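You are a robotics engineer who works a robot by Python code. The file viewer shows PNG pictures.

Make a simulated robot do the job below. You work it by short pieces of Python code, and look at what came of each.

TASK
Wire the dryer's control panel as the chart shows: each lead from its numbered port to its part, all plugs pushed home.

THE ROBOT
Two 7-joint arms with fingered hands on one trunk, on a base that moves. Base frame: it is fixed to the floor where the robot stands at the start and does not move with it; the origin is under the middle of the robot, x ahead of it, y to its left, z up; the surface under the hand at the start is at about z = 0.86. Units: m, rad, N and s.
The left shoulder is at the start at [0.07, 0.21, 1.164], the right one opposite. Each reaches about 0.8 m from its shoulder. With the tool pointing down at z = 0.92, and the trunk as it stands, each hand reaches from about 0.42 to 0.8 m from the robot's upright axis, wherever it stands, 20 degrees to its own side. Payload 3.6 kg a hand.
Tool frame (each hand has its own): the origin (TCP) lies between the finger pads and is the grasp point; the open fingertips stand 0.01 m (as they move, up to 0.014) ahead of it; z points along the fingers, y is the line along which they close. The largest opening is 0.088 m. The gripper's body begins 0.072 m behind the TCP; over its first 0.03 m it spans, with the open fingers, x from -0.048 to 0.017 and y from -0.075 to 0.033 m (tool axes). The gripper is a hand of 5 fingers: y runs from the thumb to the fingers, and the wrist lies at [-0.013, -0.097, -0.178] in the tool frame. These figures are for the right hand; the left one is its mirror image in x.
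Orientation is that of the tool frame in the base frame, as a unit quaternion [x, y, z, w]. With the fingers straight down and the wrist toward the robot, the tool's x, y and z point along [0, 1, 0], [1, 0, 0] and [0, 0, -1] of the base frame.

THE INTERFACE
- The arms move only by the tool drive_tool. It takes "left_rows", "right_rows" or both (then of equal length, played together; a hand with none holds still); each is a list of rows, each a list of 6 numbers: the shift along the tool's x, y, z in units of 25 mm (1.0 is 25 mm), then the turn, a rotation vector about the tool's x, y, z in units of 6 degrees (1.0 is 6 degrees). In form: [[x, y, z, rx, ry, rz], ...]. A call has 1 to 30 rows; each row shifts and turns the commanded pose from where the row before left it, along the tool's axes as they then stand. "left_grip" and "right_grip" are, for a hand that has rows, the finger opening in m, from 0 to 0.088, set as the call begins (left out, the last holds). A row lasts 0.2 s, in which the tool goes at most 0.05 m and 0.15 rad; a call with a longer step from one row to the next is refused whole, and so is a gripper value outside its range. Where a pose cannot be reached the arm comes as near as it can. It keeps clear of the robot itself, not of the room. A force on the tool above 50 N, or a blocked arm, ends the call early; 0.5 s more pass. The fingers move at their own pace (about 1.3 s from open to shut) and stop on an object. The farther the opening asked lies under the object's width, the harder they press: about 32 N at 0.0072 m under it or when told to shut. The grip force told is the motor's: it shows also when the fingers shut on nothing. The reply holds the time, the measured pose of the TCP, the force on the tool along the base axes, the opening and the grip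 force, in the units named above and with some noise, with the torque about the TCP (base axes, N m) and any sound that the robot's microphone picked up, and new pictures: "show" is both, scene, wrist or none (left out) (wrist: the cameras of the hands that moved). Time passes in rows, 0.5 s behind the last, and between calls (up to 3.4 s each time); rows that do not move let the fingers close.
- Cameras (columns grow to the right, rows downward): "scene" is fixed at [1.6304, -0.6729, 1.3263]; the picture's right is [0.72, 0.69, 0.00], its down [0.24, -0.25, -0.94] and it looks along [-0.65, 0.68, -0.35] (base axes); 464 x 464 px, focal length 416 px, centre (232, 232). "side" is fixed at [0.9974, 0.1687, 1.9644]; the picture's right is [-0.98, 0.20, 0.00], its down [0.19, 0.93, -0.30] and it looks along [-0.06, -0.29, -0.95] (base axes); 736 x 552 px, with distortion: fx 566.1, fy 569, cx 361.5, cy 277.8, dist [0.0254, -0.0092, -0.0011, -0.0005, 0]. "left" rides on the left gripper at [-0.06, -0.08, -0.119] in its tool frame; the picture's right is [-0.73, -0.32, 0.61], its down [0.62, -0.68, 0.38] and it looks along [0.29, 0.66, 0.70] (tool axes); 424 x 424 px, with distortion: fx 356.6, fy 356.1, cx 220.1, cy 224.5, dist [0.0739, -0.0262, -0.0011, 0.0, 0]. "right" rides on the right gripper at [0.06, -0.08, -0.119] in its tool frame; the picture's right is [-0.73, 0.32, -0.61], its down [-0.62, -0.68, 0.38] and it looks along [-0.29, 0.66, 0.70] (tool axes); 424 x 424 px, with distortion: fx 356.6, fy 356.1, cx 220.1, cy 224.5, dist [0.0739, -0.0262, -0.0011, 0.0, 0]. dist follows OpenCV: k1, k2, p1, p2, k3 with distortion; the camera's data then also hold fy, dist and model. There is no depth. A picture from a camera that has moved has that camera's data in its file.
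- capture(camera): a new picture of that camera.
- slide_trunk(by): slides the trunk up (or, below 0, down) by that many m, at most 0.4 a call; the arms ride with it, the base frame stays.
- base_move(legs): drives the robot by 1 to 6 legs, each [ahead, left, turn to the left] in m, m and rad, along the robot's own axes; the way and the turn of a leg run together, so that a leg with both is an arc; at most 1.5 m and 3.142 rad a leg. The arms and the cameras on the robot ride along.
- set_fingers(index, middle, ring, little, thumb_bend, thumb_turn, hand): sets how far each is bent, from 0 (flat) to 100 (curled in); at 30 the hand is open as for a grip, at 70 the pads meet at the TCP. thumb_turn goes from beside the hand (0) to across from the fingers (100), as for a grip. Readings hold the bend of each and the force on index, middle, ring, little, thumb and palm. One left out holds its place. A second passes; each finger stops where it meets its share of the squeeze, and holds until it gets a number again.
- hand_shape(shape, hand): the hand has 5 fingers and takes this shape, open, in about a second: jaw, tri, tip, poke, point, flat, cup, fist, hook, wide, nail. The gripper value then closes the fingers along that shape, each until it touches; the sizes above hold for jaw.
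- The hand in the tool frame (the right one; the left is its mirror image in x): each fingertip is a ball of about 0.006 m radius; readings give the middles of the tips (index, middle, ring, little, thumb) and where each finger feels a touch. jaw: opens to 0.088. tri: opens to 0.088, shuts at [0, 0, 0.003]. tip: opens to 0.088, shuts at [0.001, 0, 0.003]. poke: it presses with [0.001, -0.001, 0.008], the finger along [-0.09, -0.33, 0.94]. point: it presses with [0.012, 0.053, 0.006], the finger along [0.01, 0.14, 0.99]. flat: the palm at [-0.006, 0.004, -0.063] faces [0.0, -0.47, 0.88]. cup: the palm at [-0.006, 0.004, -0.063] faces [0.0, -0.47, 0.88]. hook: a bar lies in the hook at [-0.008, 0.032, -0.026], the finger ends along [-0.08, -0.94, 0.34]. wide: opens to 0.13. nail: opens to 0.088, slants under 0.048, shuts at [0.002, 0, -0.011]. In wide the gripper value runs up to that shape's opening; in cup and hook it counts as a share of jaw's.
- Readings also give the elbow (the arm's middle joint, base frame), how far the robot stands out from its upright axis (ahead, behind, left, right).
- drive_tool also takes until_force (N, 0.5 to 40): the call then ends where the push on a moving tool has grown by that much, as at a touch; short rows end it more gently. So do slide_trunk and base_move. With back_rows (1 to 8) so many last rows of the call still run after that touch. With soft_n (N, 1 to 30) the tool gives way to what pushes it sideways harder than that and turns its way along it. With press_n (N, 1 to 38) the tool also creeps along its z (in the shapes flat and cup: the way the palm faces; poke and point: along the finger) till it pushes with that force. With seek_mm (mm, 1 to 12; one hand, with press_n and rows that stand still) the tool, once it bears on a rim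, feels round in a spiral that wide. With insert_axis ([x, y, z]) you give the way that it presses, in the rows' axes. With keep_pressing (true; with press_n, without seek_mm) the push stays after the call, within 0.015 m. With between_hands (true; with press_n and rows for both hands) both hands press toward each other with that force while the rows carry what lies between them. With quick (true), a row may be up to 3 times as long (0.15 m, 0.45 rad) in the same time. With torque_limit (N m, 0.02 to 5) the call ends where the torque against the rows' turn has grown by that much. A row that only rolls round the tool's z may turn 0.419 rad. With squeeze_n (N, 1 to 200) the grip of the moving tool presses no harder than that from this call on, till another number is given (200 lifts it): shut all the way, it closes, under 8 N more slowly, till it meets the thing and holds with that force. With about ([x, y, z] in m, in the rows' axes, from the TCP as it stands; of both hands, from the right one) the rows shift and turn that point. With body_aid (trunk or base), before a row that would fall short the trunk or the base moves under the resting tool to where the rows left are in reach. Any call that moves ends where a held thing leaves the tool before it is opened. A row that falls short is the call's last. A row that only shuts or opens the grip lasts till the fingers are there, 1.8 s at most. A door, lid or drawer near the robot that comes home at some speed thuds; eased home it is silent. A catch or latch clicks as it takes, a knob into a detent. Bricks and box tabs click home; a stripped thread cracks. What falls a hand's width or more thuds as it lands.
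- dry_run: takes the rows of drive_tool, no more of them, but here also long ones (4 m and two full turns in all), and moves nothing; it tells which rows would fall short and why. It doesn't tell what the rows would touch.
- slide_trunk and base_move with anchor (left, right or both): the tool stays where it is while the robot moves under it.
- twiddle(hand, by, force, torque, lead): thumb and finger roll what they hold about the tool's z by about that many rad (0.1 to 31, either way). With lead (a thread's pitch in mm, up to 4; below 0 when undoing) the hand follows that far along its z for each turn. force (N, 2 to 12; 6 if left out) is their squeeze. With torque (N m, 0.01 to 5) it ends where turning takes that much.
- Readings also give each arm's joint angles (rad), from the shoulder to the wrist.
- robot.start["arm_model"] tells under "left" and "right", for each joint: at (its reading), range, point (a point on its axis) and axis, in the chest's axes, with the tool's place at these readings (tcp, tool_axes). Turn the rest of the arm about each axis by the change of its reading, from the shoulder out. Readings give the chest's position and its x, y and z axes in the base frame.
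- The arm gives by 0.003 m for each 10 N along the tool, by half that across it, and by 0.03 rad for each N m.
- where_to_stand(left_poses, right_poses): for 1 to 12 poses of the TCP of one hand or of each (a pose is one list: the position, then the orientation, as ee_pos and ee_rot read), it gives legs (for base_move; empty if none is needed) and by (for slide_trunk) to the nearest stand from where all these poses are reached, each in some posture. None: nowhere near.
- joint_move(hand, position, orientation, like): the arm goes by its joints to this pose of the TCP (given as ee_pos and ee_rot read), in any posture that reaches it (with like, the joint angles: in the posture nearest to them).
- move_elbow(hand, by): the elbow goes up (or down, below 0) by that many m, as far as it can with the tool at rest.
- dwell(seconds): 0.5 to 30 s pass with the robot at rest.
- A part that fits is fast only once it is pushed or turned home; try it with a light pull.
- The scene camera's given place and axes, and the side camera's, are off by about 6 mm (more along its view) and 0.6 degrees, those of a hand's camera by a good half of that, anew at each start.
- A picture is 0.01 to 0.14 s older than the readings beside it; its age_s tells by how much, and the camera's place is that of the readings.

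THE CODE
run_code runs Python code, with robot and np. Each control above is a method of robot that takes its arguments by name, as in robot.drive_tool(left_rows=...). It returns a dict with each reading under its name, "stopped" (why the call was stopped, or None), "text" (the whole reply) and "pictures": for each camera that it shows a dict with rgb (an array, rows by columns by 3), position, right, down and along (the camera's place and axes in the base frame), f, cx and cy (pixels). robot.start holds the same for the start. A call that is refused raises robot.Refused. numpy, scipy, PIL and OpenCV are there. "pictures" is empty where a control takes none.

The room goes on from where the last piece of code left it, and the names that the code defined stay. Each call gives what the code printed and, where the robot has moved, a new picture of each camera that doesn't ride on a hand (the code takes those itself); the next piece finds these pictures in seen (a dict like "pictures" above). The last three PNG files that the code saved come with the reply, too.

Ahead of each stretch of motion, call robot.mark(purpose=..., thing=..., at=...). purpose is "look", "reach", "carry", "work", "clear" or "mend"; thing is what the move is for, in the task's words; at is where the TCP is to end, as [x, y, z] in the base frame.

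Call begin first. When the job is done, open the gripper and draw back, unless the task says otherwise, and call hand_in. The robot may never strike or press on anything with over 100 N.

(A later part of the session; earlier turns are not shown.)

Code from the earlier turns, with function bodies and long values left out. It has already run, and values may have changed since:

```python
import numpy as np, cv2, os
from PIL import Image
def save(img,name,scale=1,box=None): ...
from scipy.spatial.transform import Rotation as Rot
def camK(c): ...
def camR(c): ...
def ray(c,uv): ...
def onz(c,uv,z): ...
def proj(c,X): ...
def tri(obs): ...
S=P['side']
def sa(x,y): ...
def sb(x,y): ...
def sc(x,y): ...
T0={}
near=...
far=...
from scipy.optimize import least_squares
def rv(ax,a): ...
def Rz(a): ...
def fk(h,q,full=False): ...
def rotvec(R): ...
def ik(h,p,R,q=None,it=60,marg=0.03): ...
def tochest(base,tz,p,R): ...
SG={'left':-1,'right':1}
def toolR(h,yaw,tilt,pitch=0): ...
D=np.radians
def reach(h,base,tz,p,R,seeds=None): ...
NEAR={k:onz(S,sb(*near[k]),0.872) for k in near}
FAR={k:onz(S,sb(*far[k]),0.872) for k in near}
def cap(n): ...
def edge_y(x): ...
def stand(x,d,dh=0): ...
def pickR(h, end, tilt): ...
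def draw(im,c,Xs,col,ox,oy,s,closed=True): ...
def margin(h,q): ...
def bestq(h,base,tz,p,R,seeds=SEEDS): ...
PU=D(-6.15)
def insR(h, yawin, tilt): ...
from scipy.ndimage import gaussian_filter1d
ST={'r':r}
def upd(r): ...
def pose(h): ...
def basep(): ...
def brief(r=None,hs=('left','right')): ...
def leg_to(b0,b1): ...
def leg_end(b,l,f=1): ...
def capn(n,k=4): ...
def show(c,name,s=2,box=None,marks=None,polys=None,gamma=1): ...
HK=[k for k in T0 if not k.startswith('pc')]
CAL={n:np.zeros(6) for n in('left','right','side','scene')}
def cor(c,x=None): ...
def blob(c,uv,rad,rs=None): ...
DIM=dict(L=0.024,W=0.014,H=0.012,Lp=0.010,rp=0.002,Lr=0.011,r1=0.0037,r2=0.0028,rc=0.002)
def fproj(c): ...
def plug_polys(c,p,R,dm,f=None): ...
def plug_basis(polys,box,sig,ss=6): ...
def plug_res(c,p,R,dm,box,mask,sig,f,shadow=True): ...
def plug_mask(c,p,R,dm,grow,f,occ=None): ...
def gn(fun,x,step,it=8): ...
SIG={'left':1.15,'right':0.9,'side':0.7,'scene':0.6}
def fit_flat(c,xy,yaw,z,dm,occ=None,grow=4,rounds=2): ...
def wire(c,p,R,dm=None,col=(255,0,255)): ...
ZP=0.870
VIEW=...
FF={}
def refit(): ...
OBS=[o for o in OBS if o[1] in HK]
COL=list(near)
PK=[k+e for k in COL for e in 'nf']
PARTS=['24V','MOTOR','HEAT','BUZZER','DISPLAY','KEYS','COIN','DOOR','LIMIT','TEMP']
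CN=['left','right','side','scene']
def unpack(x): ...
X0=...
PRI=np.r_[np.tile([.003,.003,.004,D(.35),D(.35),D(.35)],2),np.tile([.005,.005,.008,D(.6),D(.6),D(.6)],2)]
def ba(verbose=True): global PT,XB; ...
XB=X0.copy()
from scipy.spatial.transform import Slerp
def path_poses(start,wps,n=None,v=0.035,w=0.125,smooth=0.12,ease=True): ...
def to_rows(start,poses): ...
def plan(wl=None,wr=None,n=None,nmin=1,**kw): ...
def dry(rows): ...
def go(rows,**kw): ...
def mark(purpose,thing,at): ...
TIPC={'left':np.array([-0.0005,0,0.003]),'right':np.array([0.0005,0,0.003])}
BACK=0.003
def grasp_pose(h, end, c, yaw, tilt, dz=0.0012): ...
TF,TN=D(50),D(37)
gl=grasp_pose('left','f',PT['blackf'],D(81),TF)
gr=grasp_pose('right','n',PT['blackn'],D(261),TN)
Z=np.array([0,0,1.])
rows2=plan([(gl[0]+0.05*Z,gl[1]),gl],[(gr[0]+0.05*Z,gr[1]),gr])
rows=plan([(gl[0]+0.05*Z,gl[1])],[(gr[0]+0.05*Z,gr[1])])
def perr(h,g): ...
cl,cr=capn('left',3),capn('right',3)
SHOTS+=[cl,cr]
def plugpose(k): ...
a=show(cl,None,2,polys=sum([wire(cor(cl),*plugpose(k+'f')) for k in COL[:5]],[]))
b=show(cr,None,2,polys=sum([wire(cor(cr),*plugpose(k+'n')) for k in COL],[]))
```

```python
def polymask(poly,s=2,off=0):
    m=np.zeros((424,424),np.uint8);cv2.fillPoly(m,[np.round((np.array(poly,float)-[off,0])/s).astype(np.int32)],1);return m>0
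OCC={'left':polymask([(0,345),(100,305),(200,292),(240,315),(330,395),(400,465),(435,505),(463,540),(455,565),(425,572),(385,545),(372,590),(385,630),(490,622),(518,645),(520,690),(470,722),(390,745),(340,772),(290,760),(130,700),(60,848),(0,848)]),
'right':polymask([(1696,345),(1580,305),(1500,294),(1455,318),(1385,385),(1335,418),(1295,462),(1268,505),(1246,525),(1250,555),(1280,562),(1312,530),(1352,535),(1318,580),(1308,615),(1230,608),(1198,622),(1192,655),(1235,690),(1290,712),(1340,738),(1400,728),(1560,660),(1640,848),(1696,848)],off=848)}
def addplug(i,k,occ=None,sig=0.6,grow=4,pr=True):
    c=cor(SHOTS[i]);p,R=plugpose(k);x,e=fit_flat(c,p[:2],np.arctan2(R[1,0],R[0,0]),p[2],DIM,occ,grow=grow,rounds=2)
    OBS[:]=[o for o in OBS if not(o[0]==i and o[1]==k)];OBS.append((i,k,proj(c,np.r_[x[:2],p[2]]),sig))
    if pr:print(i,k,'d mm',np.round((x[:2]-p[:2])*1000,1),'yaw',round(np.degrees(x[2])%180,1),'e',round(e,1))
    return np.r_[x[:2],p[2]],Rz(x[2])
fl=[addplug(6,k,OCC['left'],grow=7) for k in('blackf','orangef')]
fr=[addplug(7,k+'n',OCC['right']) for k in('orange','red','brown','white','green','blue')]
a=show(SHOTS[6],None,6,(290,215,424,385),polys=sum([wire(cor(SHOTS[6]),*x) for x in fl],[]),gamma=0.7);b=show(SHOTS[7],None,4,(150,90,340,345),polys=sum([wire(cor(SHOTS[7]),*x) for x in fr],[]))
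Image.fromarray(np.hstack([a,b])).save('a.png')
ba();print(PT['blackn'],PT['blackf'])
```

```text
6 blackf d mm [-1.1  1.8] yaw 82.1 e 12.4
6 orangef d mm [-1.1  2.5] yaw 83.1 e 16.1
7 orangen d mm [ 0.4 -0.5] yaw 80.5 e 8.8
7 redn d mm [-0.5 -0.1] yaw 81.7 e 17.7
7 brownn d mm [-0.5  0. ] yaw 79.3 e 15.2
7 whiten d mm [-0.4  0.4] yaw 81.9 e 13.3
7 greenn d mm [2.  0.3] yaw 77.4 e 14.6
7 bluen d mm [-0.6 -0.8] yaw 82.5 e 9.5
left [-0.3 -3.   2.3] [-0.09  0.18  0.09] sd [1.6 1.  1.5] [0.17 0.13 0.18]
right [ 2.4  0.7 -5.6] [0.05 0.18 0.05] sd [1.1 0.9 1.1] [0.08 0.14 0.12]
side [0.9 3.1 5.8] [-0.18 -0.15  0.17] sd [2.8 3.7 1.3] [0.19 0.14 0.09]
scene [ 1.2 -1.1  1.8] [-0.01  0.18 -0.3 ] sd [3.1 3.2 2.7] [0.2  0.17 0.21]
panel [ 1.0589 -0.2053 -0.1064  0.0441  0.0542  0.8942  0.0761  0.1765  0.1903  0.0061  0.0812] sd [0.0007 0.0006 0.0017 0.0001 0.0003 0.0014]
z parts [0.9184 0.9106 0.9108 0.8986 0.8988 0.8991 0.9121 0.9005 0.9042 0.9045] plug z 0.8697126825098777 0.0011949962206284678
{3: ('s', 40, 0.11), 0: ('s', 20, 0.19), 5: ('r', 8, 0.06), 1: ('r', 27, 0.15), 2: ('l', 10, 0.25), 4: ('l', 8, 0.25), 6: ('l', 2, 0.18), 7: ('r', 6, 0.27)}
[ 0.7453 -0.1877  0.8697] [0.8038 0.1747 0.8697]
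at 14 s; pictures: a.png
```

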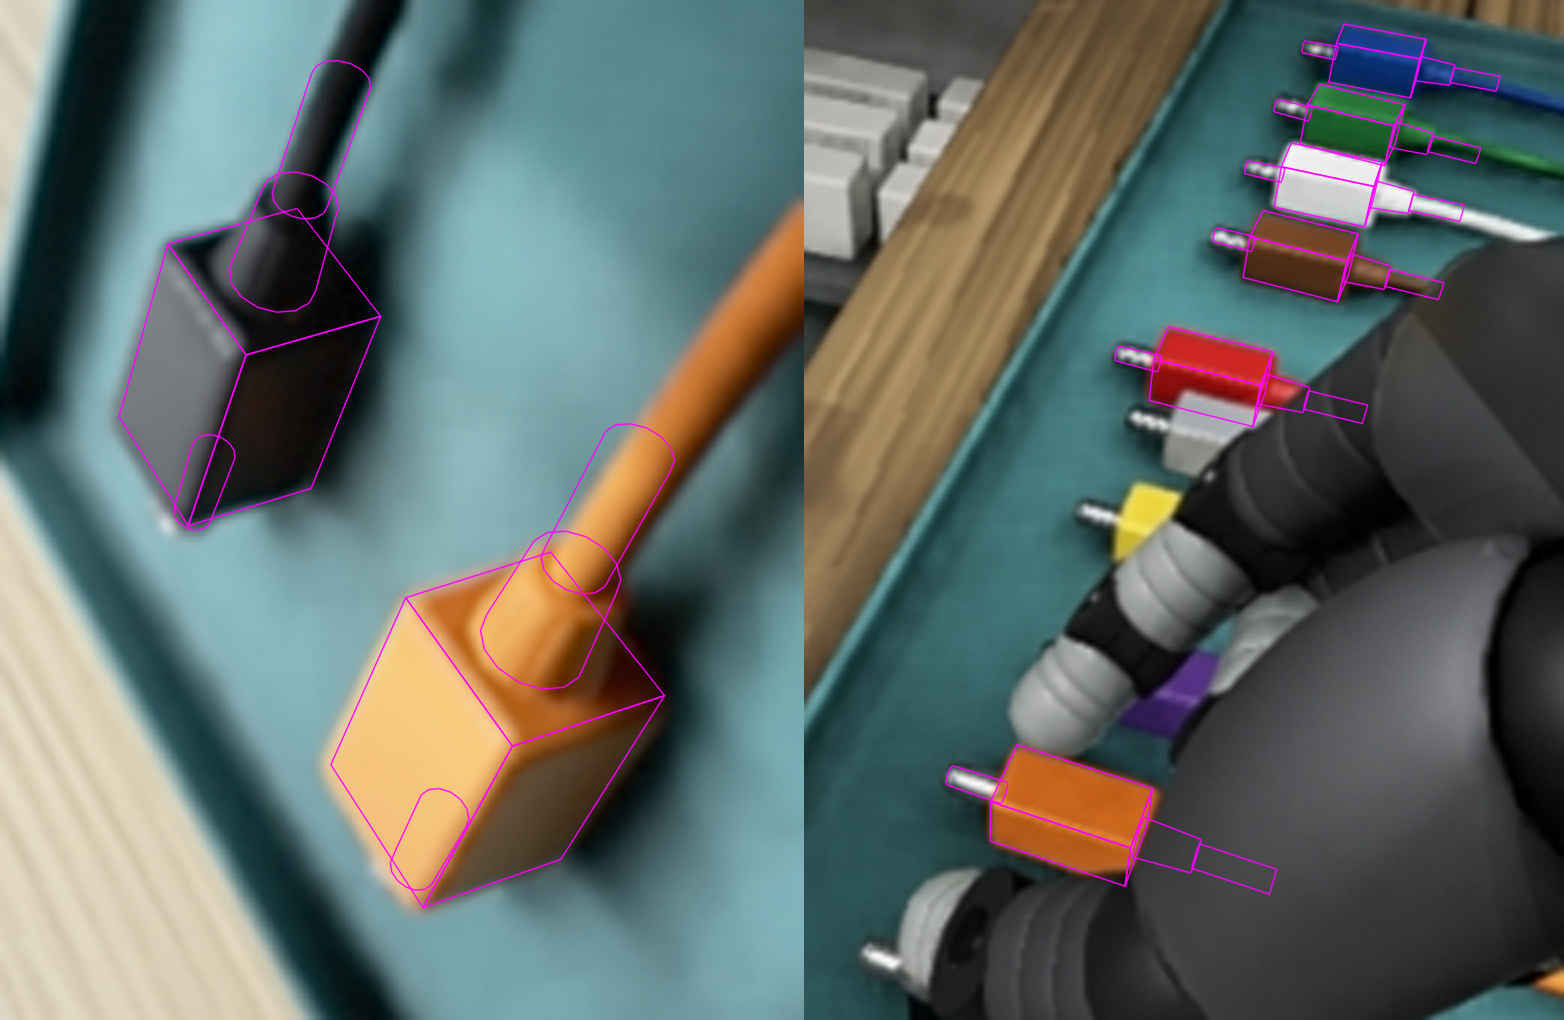

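```python
DIM.update(r1=0.0035,r2=0.0026,W=0.0112,H=0.0112)
gl=grasp_pose('left','f',PT['blackf'],D(81),TF);gr=grasp_pose('right','n',PT['blackn'],D(261),TN)
mark('reach','black lead',gr[0])
r=go(plan([gl],[gr],nmin=6),until_force=4);brief();perr('left',gl);perr('right',gr)
cl,cr=capn('left',3),capn('right',3)
def both(cl,cr,name='a.png',s=4,pl=None,pr=None,ml=None,mr=None,bl=(130,200,330,400),br=(110,200,310,400),gamma=0.75):
    a=show(cl,None,s,bl,polys=pl,marks=ml,gamma=gamma);b=show(cr,None,s,br,polys=pr,marks=mr,gamma=gamma);Image.fromarray(np.hstack([a,b])).save(name)
both(cl,cr,pl=wire(cor(cl),*plugpose('blackf')),pr=wire(cor(cr),*plugpose('blackn')))
```

```text
t 16.7 stopped: None | base [ 0.7342 -0.6183  1.2724] 0.004 odo [0.7348, -0.6161, 1.275]
  left p [0.8047 0.1692 0.8734] F [0.3, -0.3, 1.4] T [-0.02, -0.04, 0.01] open 0.0175 grip 0.0 tips [0.0002, 0.015, 0.0029] [-0.0005, -0.016, 0.0024] ff [0.5, 0.0, 0.1, 0.0, 0.0, 0.1] q [ 1.2   0.37 -1.31  0.67  2.   -0.47 -1.96]
  right p [ 0.7483 -0.1818  0.8746] F [0.5, 0.1, 2.6] T [-0.03, -0.02, -0.02] open 0.0176 grip 0.0 tips [0.0002, 0.0153, 0.0029] [-0.0004, -0.0159, 0.0029] ff [0.2, 0.1, 0.0, 0.0, 2.1, 0.0] q [ 1.27  0.   -1.6   0.95  2.24 -1.32 -0.72]
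   > left_touch: [[-0.0045, 0.0239, -0.0013], -, -, -, -]
   > right_touch: [[-0.0041, 0.0159, 0.0092], -, -, -, [-0.0045, -0.0182, 0.0103]]
   > left joints allow a turn about the tool's z of: [0.349, -1.571]
   > right joints allow a turn about the tool's z of: [2.094, -0.175]
left err mm [ 1.6 -0.6  0.2] deg [-0.01 -0.18 -0.21] elbow [0.5565, -0.1972, 1.0669]
right err mm [2.1 0.8 1.6] deg [-0.43 -0.26 -0.06] elbow [1.0144, -0.3248, 1.0771]
at 17 s; pictures: scene, side, a.png
```

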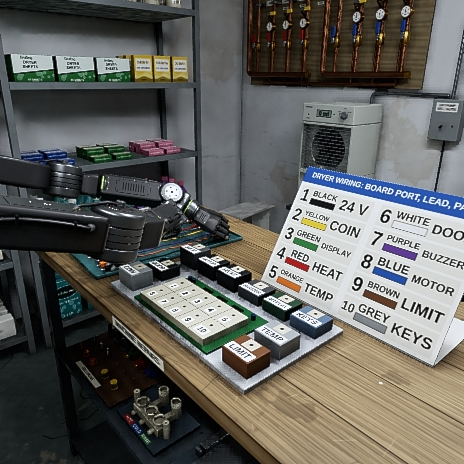

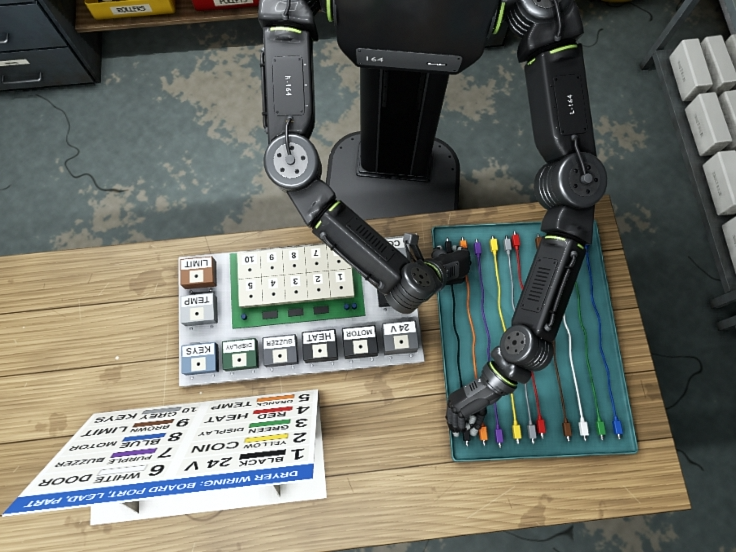

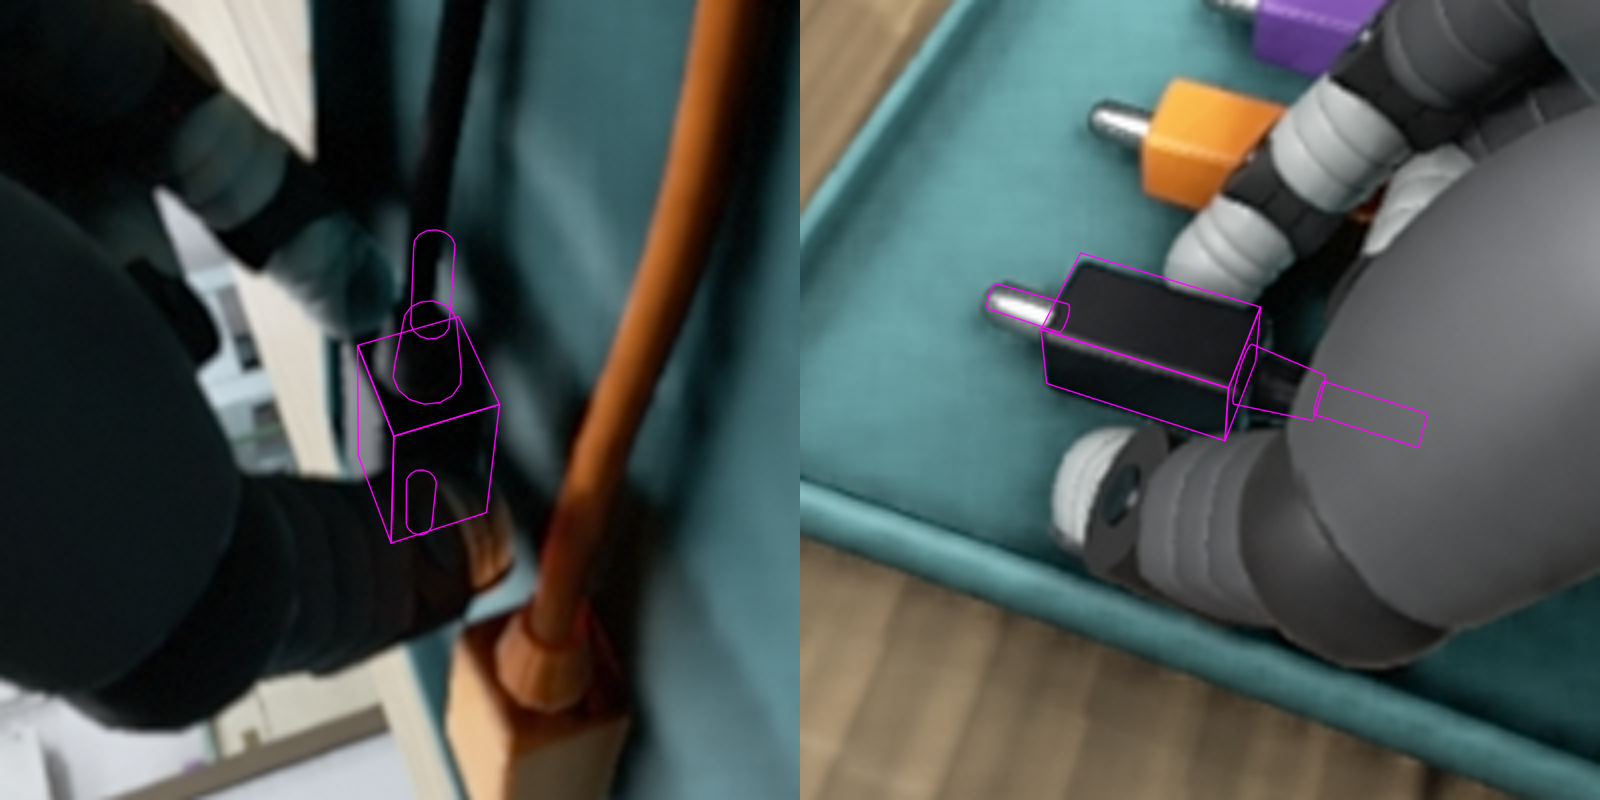

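```python
Z6=[0.]*6
mark('reach','black lead',gr[0])
r=upd(robot.drive_tool(left_rows=[Z6],right_rows=[Z6],left_grip=0.0,right_grip=0.0));brief();perr('left',gl);perr('right',gr)
cl,cr=capn('left',3),capn('right',3)
both(cl,cr,pl=wire(cor(cl),*plugpose('blackf')),pr=wire(cor(cr),*plugpose('blackn')),gamma=0.55)
```

```text
t 18.2 stopped: None | base [ 0.7342 -0.6184  1.2724] 0.004 odo [0.7348, -0.6162, 1.275]
  left p [0.8046 0.1691 0.8735] F [-0.6, 0.6, -0.3] T [0.01, 0.01, 0.0] open 0.0068 grip 14.4 tips [-0.0016, 0.0078, 0.0033] [0.0005, -0.0099, 0.0017] ff [14.1, 0.0, 0.0, 0.1, 14.1, 0.0] q [ 1.2   0.37 -1.31  0.67  1.99 -0.47 -1.96]
  right p [ 0.7483 -0.1822  0.8741] F [0.1, -0.3, 1.7] T [0.03, -0.01, -0.02] open 0.007 grip 14.1 tips [0.0006, 0.0092, 0.0022] [0.0009, -0.0107, 0.0017] ff [13.9, 0.0, 0.0, 0.0, 15.0, 0.1] q [ 1.27  0.01 -1.6   0.96  2.24 -1.32 -0.72]
   > left_mean force: [0.32, 0.47, 0.79]
   > left_touch: [[-0.0009, 0.0056, 0.0024], -, -, -, [0.0008, -0.0062, 0.0016]]
   > right_mean force: [0.19, 0.07, 1.73]
   > right_touch: [[0.0003, 0.0059, 0.0037], -, -, -, [-0.0003, -0.0065, 0.0033]]
   > left joints allow a turn about the tool's z of: [0.349, -1.571]
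   > right joints allow a turn about the tool's z of: [2.094, -0.175]
left err mm [ 1.5 -0.7  0.3] deg [ 0.09 -0.29 -0.17] elbow [0.5536, -0.1942, 1.0632]
right err mm [2.1 0.4 1.1] deg [-0.39 -0.13 -0.18] elbow [1.0144, -0.3248, 1.0771]
at 18 s; pictures: scene, side, a.png
```

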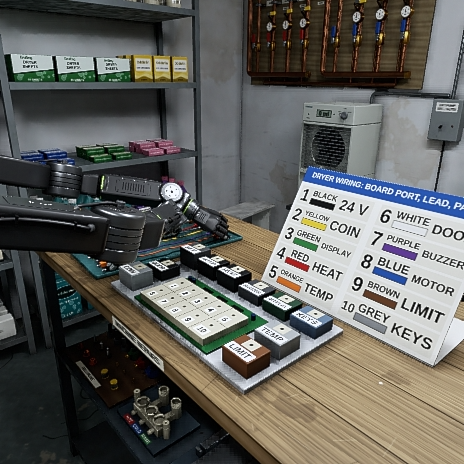

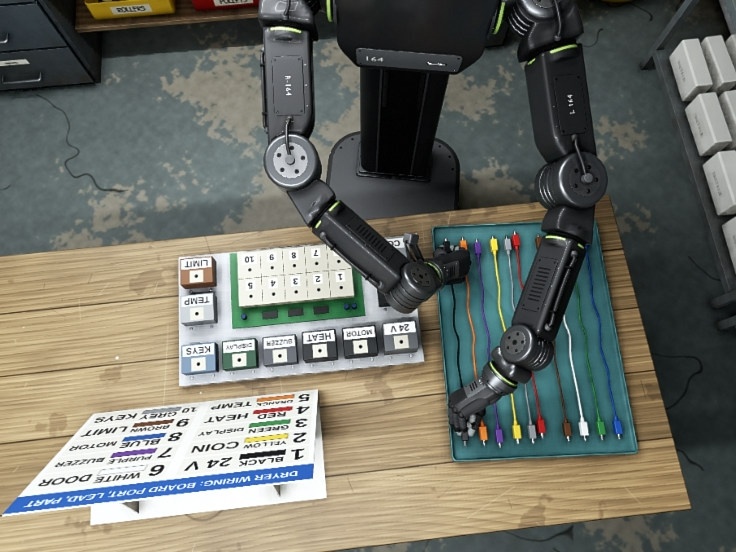

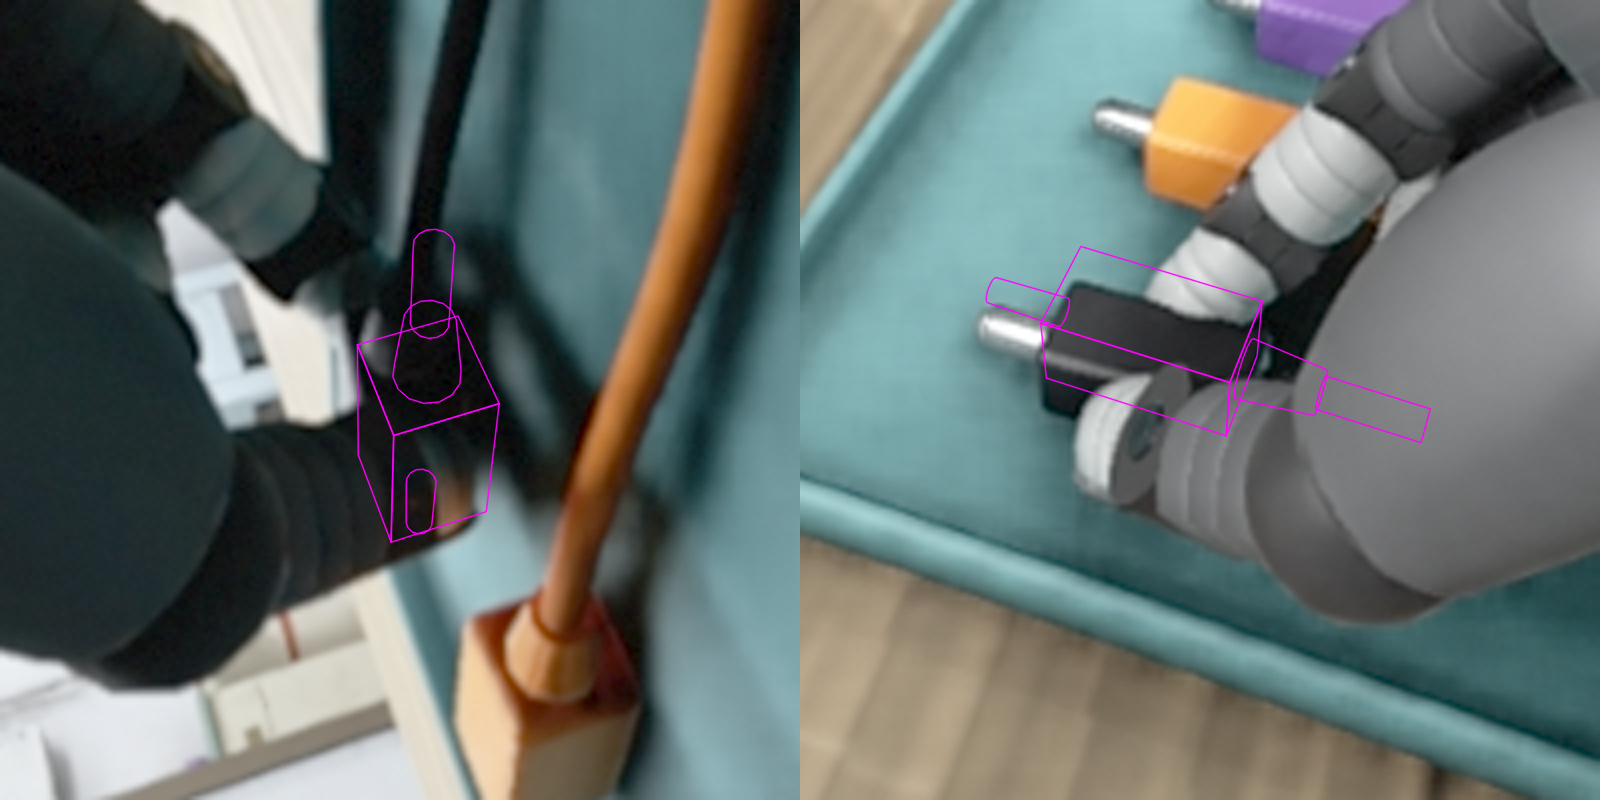

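```python
INH={}
def nominal_inhand(h,k,yaw=None):
    p,R=pose(h);c,Rp=plugpose(k);pt=R.T@(c-p);Rt=R.T@Rp
    a=Rt[:,0].copy();a[1]=0;a/=np.linalg.norm(a);y=np.array([0,np.sign(Rt[1,1]),0]);Rt=np.c_[a,y,np.cross(a,y)]
    pt[1]=-0.0005;INH[h]=(pt,Rt);print(h,'in hand',np.round(pt*1000,1),'axis',a,'tilt',round(np.degrees(np.arctan2(a[0],a[2])),1))
nominal_inhand('left','blackf');nominal_inhand('right','blackn')
def tip_t(h): pt,Rt=INH[h];return pt+Rt[:,0]*(DIM['L']/2+DIM['Lp'])
def ins_pose(h,target,yawin,height):
    # tool pose that puts the pin upright with its tip 'height' over target
    a=INH[h][1][:,0];yaw=PU+np.pi/2+SG[h]*yawin
    yt=np.array([0,1.,0])-a*a[1];yt/=np.linalg.norm(yt);A=np.c_[a,yt,np.cross(a,yt)]
    yw=np.array([np.cos(yaw),np.sin(yaw),0]);B=np.c_[-Z,yw,np.cross(-Z,yw)];R=B@A.T
    return np.array(target)+Z*height-R@tip_t(h),R
def lerp(A,B,f,fr=None):
    fr=f if fr is None else fr
    return A[0]*(1-f)+B[0]*f,A[1]@cv2.Rodrigues(rotvec(A[1].T@B[1])*fr)[0]
def setz(A,z): return np.r_[A[0][:2],z],A[1]
def relief(h,A): pt,Rt=INH[h];return A[0]+A[1]@(pt-Rt[:,0]*(DIM['L']/2+DIM['Lr']))
hl=ins_pose('left',PT['24V'],D(20),0.09);hr=ins_pose('right',PT['1'],D(90),0.11)
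A,B=pose('left'),pose('right')
wl=[setz(lerp(A,hl,0.06,0.02),0.91),setz(lerp(A,hl,0.45,0.55),1.03),hl];wr=[setz(lerp(B,hr,0.03,0.02),0.91),setz(lerp(B,hr,0.35,0.55),1.03),hr]
rows=plan(wl,wr);dry(rows)
def replay(h,rows):
    p,R=pose(h);out=[]
    for x in rows[h+'_rows']:
        p=p+R@np.array(x[:3])*0.025;R=R@cv2.Rodrigues(np.array(x[3:])*D(6))[0];out.append((p,R))
    return out
print(np.round([np.linalg.norm(relief('left',a)-relief('right',b)) for a,b in zip(replay('left',rows),replay('right',rows))],3))
dry(plan(wl+[ins_pose('left',PT['24V'],D(20),-0.009)],wr+[ins_pose('right',PT['1'],D(90),-0.009)]))
```

```text
left in hand [ 0.6 -0.5  6.6] axis [0.641  0.     0.7675] tilt 39.9
right in hand [ 2.1 -0.5  7.1] axis [0.7947 0.     0.6069] tilt 52.6
dry 19 rows: every row is in reach
left fingertips at the last pose, as now bent (base frame): [[0.892, 0.0, 1.031], [0.854, 0.006, 1.063], [0.84, 0.01, 1.059], [0.831, 0.013, 1.057], [0.882, -0.015, 1.031]]
right fingertips at the last pose, as now bent (base frame): [[0.966, -0.144, 1.026], [0.974, -0.178, 1.062], [0.978, -0.175, 1.077], [0.978, -0.175, 1.087], [0.985, -0.147, 1.027]]
[0.324 0.314 0.304 0.294 0.284 0.275 0.266 0.257 0.248 0.24  0.229 0.214 0.201 0.189 0.178 0.17  0.163 0.16  0.159]
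dry 22 rows: every row is in reach
left fingertips at the last pose, as now bent (base frame): [[0.892, 0.0, 0.932], [0.854, 0.006, 0.964], [0.839, 0.01, 0.96], [0.83, 0.013, 0.958], [0.882, -0.016, 0.932]]
right fingertips at the last pose, as now bent (base frame): [[0.966, -0.143, 0.908], [0.974, -0.177, 0.943], [0.978, -0.174, 0.958], [0.978, -0.174, 0.968], [0.985, -0.146, 0.908]]
at 18 s; pictures: scene, side
```

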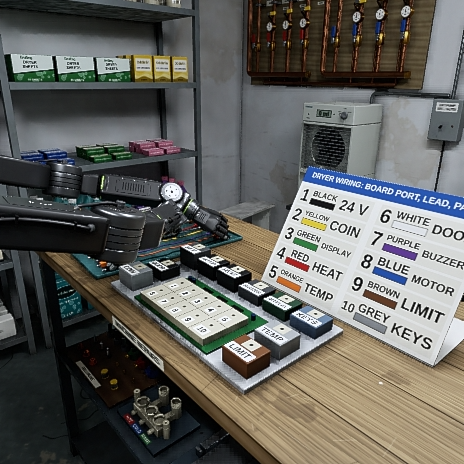

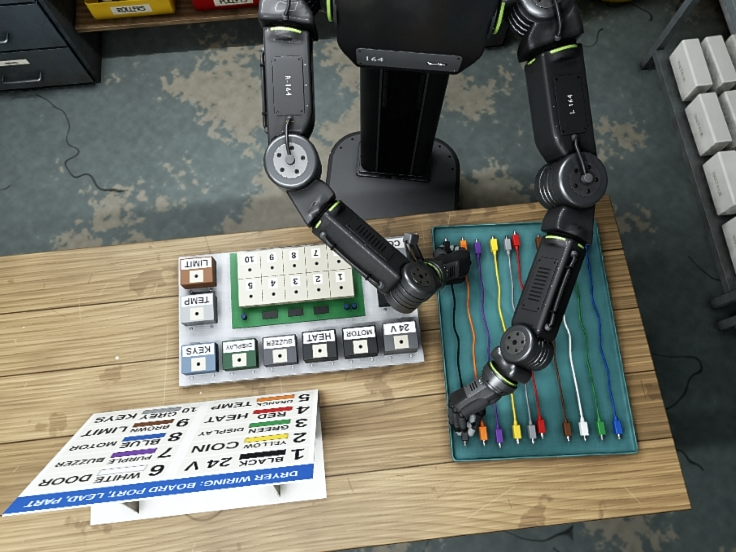

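```python
mark('carry','black lead',hr[0])
r=go(rows);brief();perr('left',hl);perr('right',hr)
cl,cr=capn('left',3),capn('right',3);SHOTS+=[cl,cr];print(len(SHOTS))
def held(h):
    p,R=pose(h);pt,Rt=INH[h];return p+R@pt,R@Rt
def views(cl,cr,name='a.png',s=2,gamma=0.75,hs=('left','right')):
    ims=[]
    for c in(cl,cr):
        cc=cor(c);vis=lambda X:(X-cc['position'])@cc['along']>0.7*np.linalg.norm(X-cc['position'])
        ims.append(show(c,None,s,marks=[(proj(cc,PT[k]),) for k in HK if vis(PT[k])],polys=sum([wire(cc,*held(h)) for h in hs if h in INH and vis(held(h)[0])],[]),gamma=gamma))
    Image.fromarray(np.hstack(ims)).save(name)
views(cl,cr)
```

```text
t 23.5 stopped: None | base [ 0.7366 -0.6176  1.2724] 0.005 odo [0.7348, -0.6162, 1.275]
  left p [ 0.8869 -0.0072  1.0317] F [-0.5, -0.6, -0.3] T [-0.05, -0.01, -0.03] open 0.0078 grip 14.2 tips [-0.0018, 0.0083, 0.0028] [-0.001, -0.0104, 0.0022] ff [12.8, 0.0, 0.0, 0.1, 13.0, 0.1] q [ 1.87  0.58 -2.05  1.49  1.96 -0.39  0.82]
  right p [ 0.9742 -0.1447  1.0303] F [-0.4, -0.4, -0.7] T [-0.02, -0.02, 0.0] open 0.0082 grip 14.0 tips [0.0033, 0.0094, 0.0034] [0.0009, -0.0107, 0.0017] ff [13.0, 0.0, 0.1, 0.0, 13.1, 0.0] q [ 1.56  1.03 -1.64  2.15  1.19 -0.48 -0.77]
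   > left_touch: [[-0.0015, 0.0048, 0.0028], -, -, -, [-0.0009, -0.007, 0.0019]]
   > right_touch: [[0.0019, 0.0063, 0.0032], -, -, -, [0.0017, -0.006, 0.0021]]
   > left joints allow a turn about the tool's z of: [1.396, -1.571]
   > right joints allow a turn about the tool's z of: [2.443, -3.491]
left err mm [ 1.7  0.3 -2.1] deg [-0.13  0.31  0.26] elbow [0.4953, -0.1933, 1.2379]
right err mm [-1.8  1.6  0.1] deg [ 0.33 -0.41  0.35] elbow [1.247, -0.5109, 1.1673]
10
at 24 s; pictures: scene, side, a.png
```

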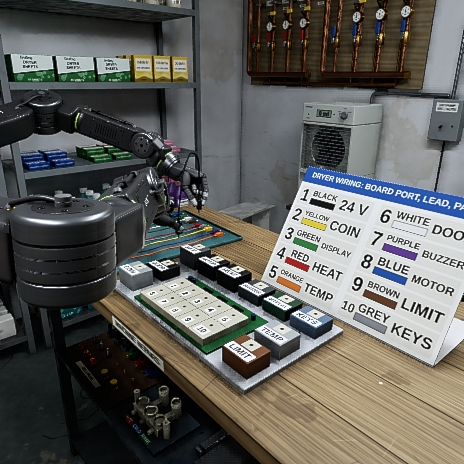

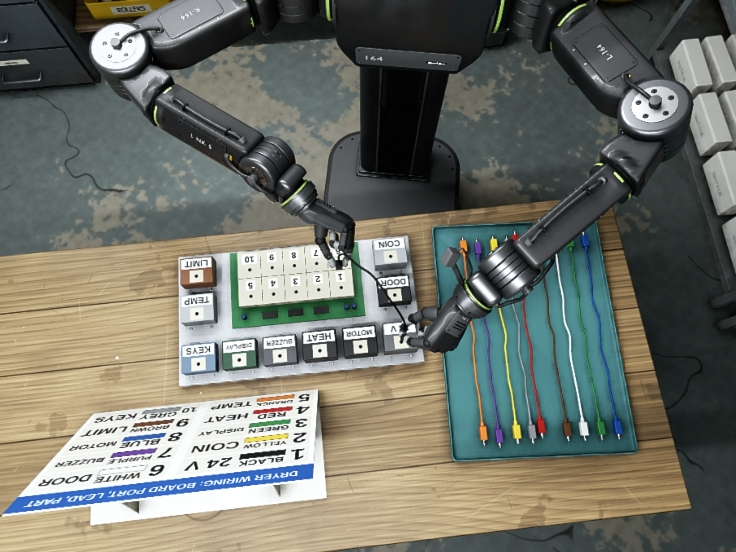

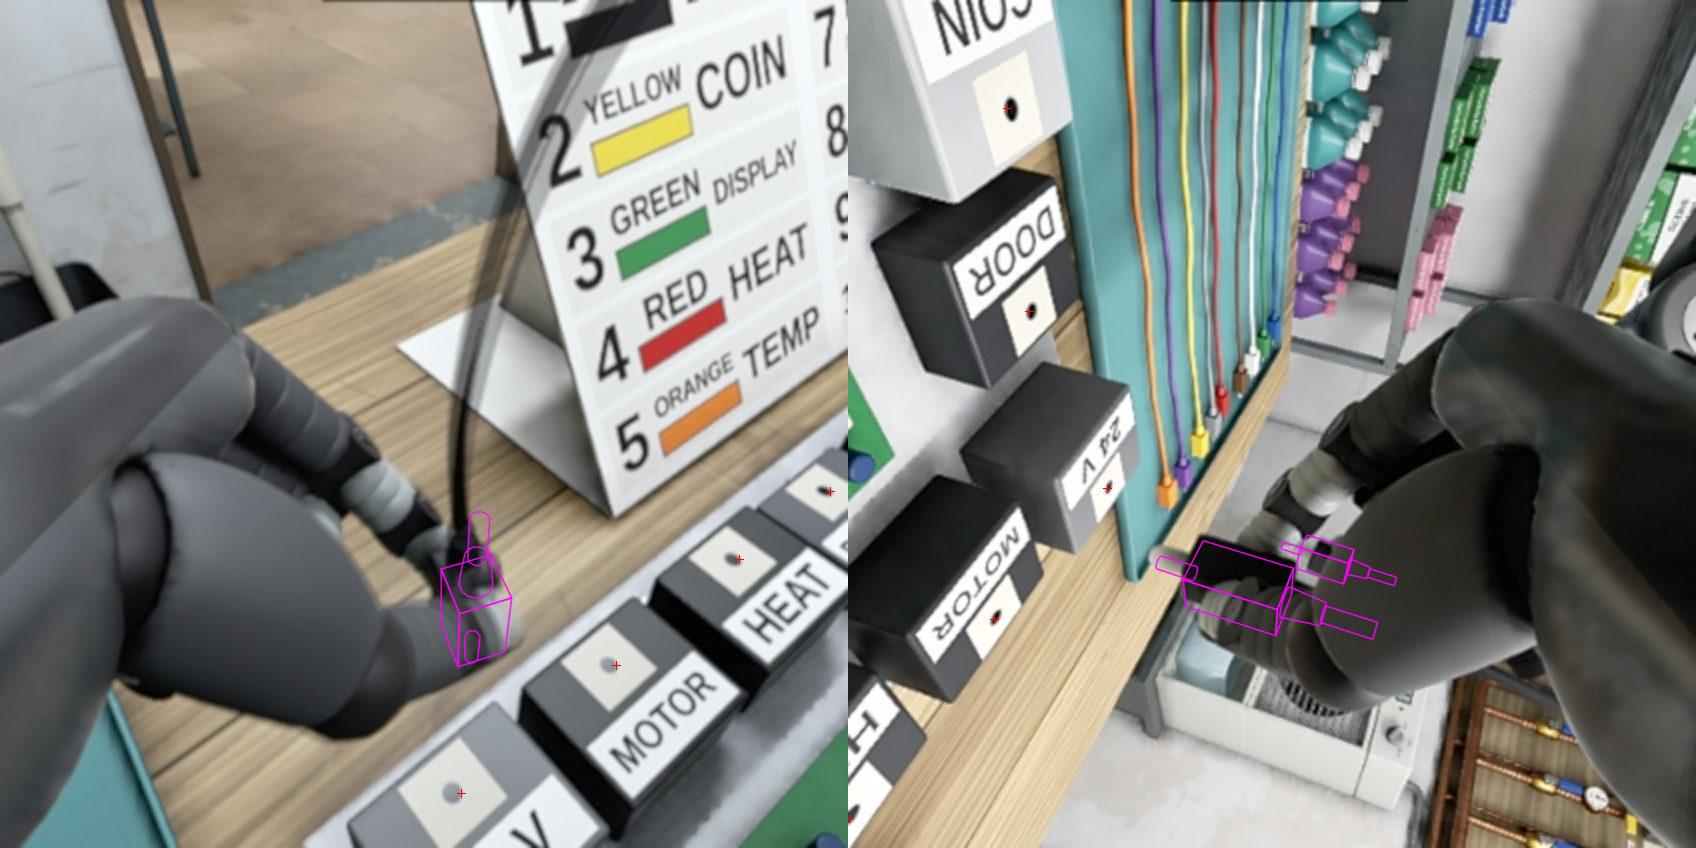

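```python
cl,cr=capn('left',3),capn('right',3);print(cl['sd'],cl['position'],SHOTS[8]['position'],cr['position'],SHOTS[9]['position'])
SHOTS[8],SHOTS[9]=cl,cr
cc=capn('scene',3);cs=capn('side',3)
both(cl,cr,pl=wire(cor(cl),*held('left')),pr=wire(cor(cr),*held('right')),s=6,bl=(170,230,300,360),br=(135,230,265,360),gamma=0.6)
a=show(cc,None,6,(120,130,240,250),gamma=0.6);b=show(cs,None,6,(310,230,430,350),gamma=0.7);Image.fromarray(np.hstack([a,b])).save('b.png')
```

```text
[0. 0. 0.] [ 0.8256 -0.0649  1.1623] [ 0.8256 -0.0649  1.1623] [ 1.0399 -0.2852  1.0537] [ 1.0399 -0.2852  1.0537]
at 25 s; pictures: a.png, b.png
```

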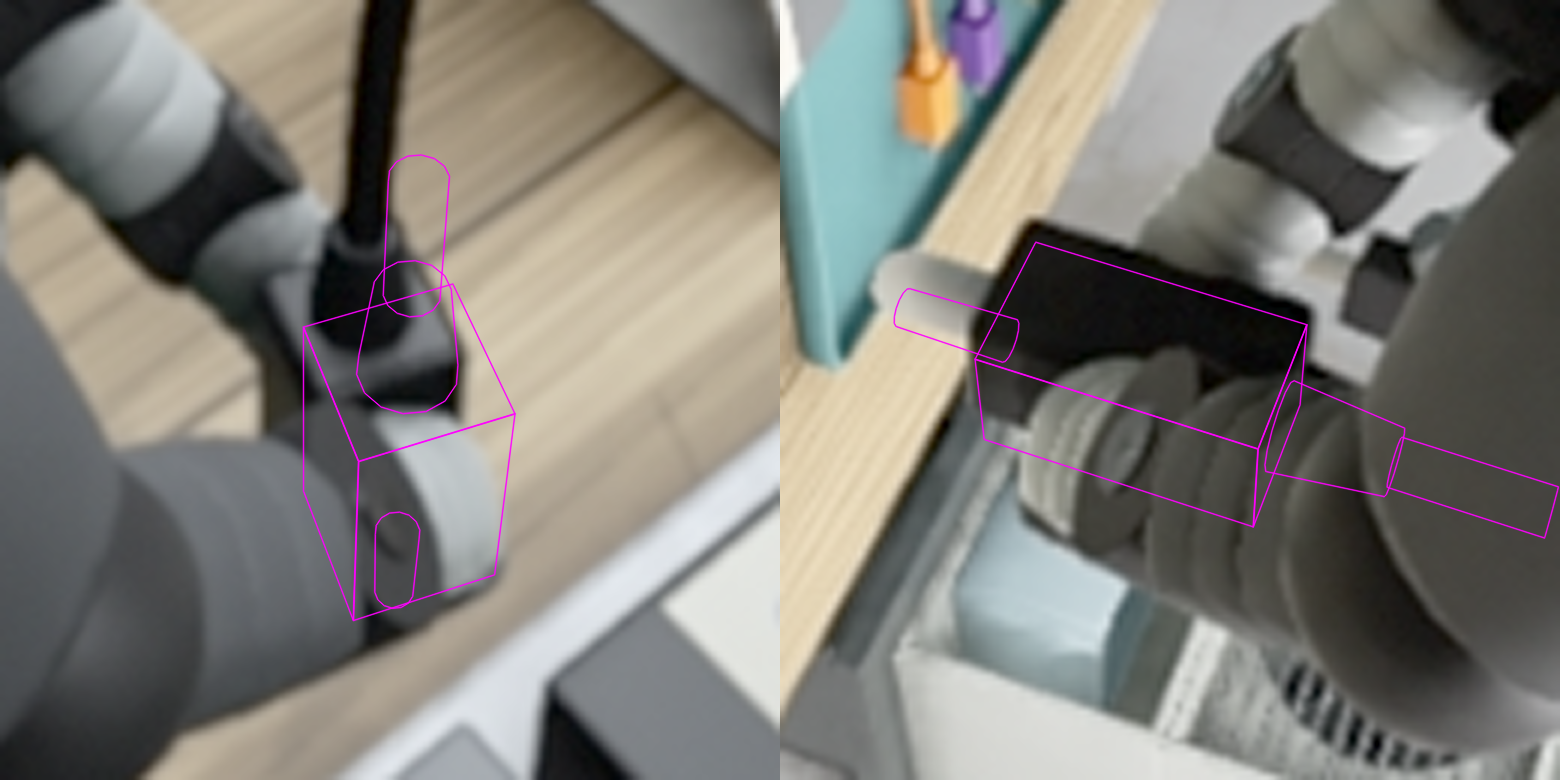

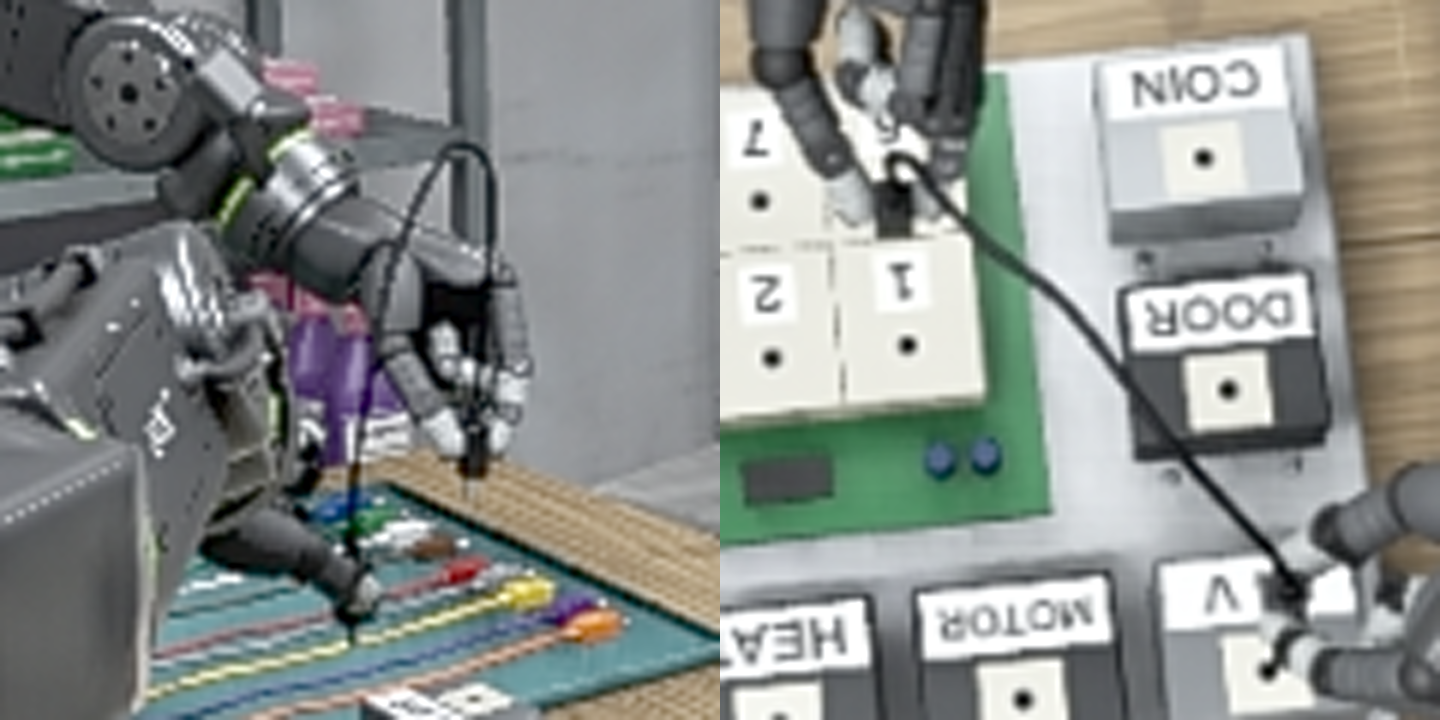

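```python
def hole_fit(c,X,search=6,occ=None,rad=0.0032):
    f=fproj(c);g=c['rgb'].mean(2);H,W=g.shape;a=np.linspace(0,2*np.pi,24,endpoint=False);cir=np.c_[np.cos(a),np.sin(a),0*a]
    c0=f(X[None])[0];e1=f(X+cir*rad)-c0;e2=f(X+cir*0.0068)-c0;R=int(np.abs(e2).max())+2
    def msk(e,d=(0,0),ss=4):
        m=np.zeros(((2*R+1)*ss,)*2,np.uint8);cv2.fillConvexPoly(m,np.round(((e+R+d+.5)*ss-.5)*256).astype(np.int32),255,cv2.LINE_8,8)
        return cv2.resize(m.astype(np.float32)/255,(2*R+1,)*2,interpolation=cv2.INTER_AREA)
    sg=SIG[c['name']];T=cv2.GaussianBlur(msk(e1),(0,0),sg);M=msk(e2)>0.5;best=None
    gp=np.pad(g,R+search+2,constant_values=np.nan);op=np.pad(occ if occ is not None else np.zeros((H,W),bool),R+search+2)
    def patch(u,v):
        o=search+2;p=gp[v+o:v+o+2*R+1,u+o:u+o+2*R+1].copy();p[op[v+o:v+o+2*R+1,u+o:u+o+2*R+1]]=np.nan;return p
    u0,v0=np.round(c0).astype(int)
    if not(0<=u0<W and 0<=v0<H):return None
    def ncc(p,T):
        m=M&np.isfinite(p)
        if m.sum()<0.8*M.sum():return -1
        x=p[m]-p[m].mean();t=T[m]-T[m].mean();return -(x@t)/np.sqrt((x@x)*(t@t)+1e-6)
    s,u,v=max((ncc(patch(u0+i,v0+j),T),u0+i,v0+j) for i in range(-search,search+1) for j in range(-search,search+1))
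    if s<0:return None
    p=patch(u,v);m=M&np.isfinite(p)
    def res(x):
        t=cv2.GaussianBlur(msk(e1*x[2],x[:2],8),(0,0),sg);A=np.c_[t[m],np.ones(m.sum())];return p[m]-A@np.linalg.lstsq(A,p[m],rcond=None)[0]
    x,e=gn(res,[0,0,1],[0.3,0.3,0.08],it=5);q=1-e/np.std(p[m])
    return np.array([u,v])+x[:2],q,x[2]*rad
def addholes(i,keys=None,search=6,qmin=0.72,skip=()):
    c=cor(SHOTS[i]);out=[];occ=OCC.get(c['name'])
    for k in keys or HK:
        d=PT[k]-c['position']
        if k in skip or d@c['along']<0.7*np.linalg.norm(d) or -d[2]/np.linalg.norm(d)<0.2:continue
        x=hole_fit(c,PT[k],search,occ)
        if x is None:continue
        ok=x[1]>qmin and 0.0022<x[2]<0.0042
        out.append(f"{k}:{np.round(x[0]-proj(c,PT[k]),1)} q{x[1]:.2f} r{x[2]*1000:.1f}{'' if ok else ' X'}")
        if ok:
            OBS[:]=[o for o in OBS if not(o[0]==i and o[1]==k)];OBS.append((i,k,x[0],0.5))
    print(i,c['name'],'; '.join(out))
addholes(8,search=7,qmin=0.6);addholes(9);ba()
```

```text
8 left BUZZER:[-2.7 -0.2] q0.85 r3.0; HEAT:[-3.3  0.1] q0.92 r3.1; MOTOR:[-3.6  0.2] q0.88 r3.1; 24V:[-4.4  0. ] q0.86 r3.1
9 right HEAT:[ 1.1 -1.9] q0.90 r3.0; MOTOR:[ 0.8 -0.8] q0.86 r3.0; 24V:[ 0.8 -0.5] q0.79 r3.0; DOOR:[ 1.2 -0.3] q0.91 r3.0; COIN:[2.  0.5] q0.91 r3.1
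left [ 2.1 -3.2  2.5] [-0.25  0.02  0.08] sd [0.7 0.7 0.8] [0.1  0.08 0.14]
right [ 2.7  0.6 -5.7] [-0.01  0.04  0.16] sd [0.6 0.5 0.4] [0.06 0.09 0.08]
side [4.8 3.5 6.5] [-0.17 -0.32  0.18] sd [2.6 3.1 1.1] [0.16 0.13 0.04]
scene [1.4 0.7 1. ] [ 0.06  0.17 -0.15] sd [2.8 3.  2.5] [0.18 0.16 0.19]
panel [ 1.0583 -0.2053 -0.1073  0.0441  0.0541  0.8933  0.0762  0.1767  0.1906  0.0063  0.0812] sd [0.0003 0.0003 0.0011 0.0001 0.0002 0.0005]
z parts [0.9182 0.91   0.9099 0.8975 0.8976 0.8976 0.9125 0.9004 0.9029 0.9031] plug z 0.8683219266132833 0.00039267259915622176
{3: ('s', 40, 0.13), 0: ('s', 20, 0.18), 5: ('r', 8, 0.15), 1: ('r', 27, 0.22), 2: ('l', 10, 0.25), 4: ('l', 8, 0.42), 6: ('l', 2, 0.32), 7: ('r', 6, 0.43), 8: ('l', 4, 0.44), 9: ('r', 5, 0.15)}
at 25 s; pictures: none, as the robot has not moved
```

```python
CAMT={'left':(np.array([-0.06,-0.08,-0.119]),),'right':(np.array([0.06,-0.08,-0.119]),)}
# exact nominal mounts from the present readings
MOUNT={}
for h,c in(('left',cl),('right',cr)):
    p,R=pose(h);MOUNT[h]=(R.T@(c['position']-p),R.T@camR(c));print(h,MOUNT[h])
print(ST['r']['left_ee_rot'],ST['r']['left_ee_pos'])
def toolcam(h,x=None):
    c=dict(SHOTS[8 if h=='left' else 9]);c['position']=MOUNT[h][0];c['right'],c['down'],c['along']=MOUNT[h][1].T;return cor(c,x)
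def ball(c,X,r):
    v=X-c['position'];v/=np.linalg.norm(v);a=np.cross(v,[1,0,0]);a/=np.linalg.norm(a);b=np.cross(v,a);t=np.linspace(0,2*np.pi,30)
    return (proj(c,X+r*(np.outer(np.cos(t),a)+np.outer(np.sin(t),b))),(255,0,0))
tips={4:([-0.0008,0.0487,0.002],[0.0001,-0.05,0.0009]),5:([-0.0005,0.048,0.0027],[-0.0006,-0.0491,0.0008]),6:([0.0002,0.015,0.0029],[-0.0005,-0.016,0.0024]),7:([0.0002,0.0153,0.0029],[-0.0004,-0.0159,0.0029])}
rowsim=[]
for i in(4,5,6,7):
    h=SHOTS[i]['name'];c=toolcam(h);ims=[]
    for X in tips[i]:
        X=np.array(X);u,v=np.round(proj(c,X)).astype(int);u=min(max(u,32),392);v=min(max(v,32),392)
        im=show(SHOTS[i],None,6,(u-32,v-32,u+32,v+32),polys=[ball(c,X,0.006)],gamma=0.5);print(i,h,(u-32,v-32))
        ims.append(im)
    rowsim.append(np.vstack(ims))
Image.fromarray(np.hstack(rowsim)).save('a.png')
```

```text
left (array([-0.06  , -0.0793, -0.1194]), array([[-0.7254,  0.6238,  0.2909],
       [-0.3227, -0.6815,  0.6568],
       [ 0.608 ,  0.3826,  0.6957]]))
right (array([ 0.0618, -0.0797, -0.1201]), array([[-0.7272, -0.6211, -0.2923],
       [ 0.3187, -0.6827,  0.6575],
       [-0.6079,  0.385 ,  0.6944]]))
[0.21, 0.917, -0.078, 0.33] [0.8869, -0.0072, 1.0317]
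4 left (np.int64(164), np.int64(190))
4 left (np.int64(244), 360)
5 right (np.int64(204), np.int64(189))
5 right (np.int64(129), 360)
6 left (np.int64(184), np.int64(242))
6 left (np.int64(209), np.int64(302))
7 right (np.int64(183), np.int64(234))
7 right (np.int64(160), np.int64(291))
at 25 s; pictures: a.png
```

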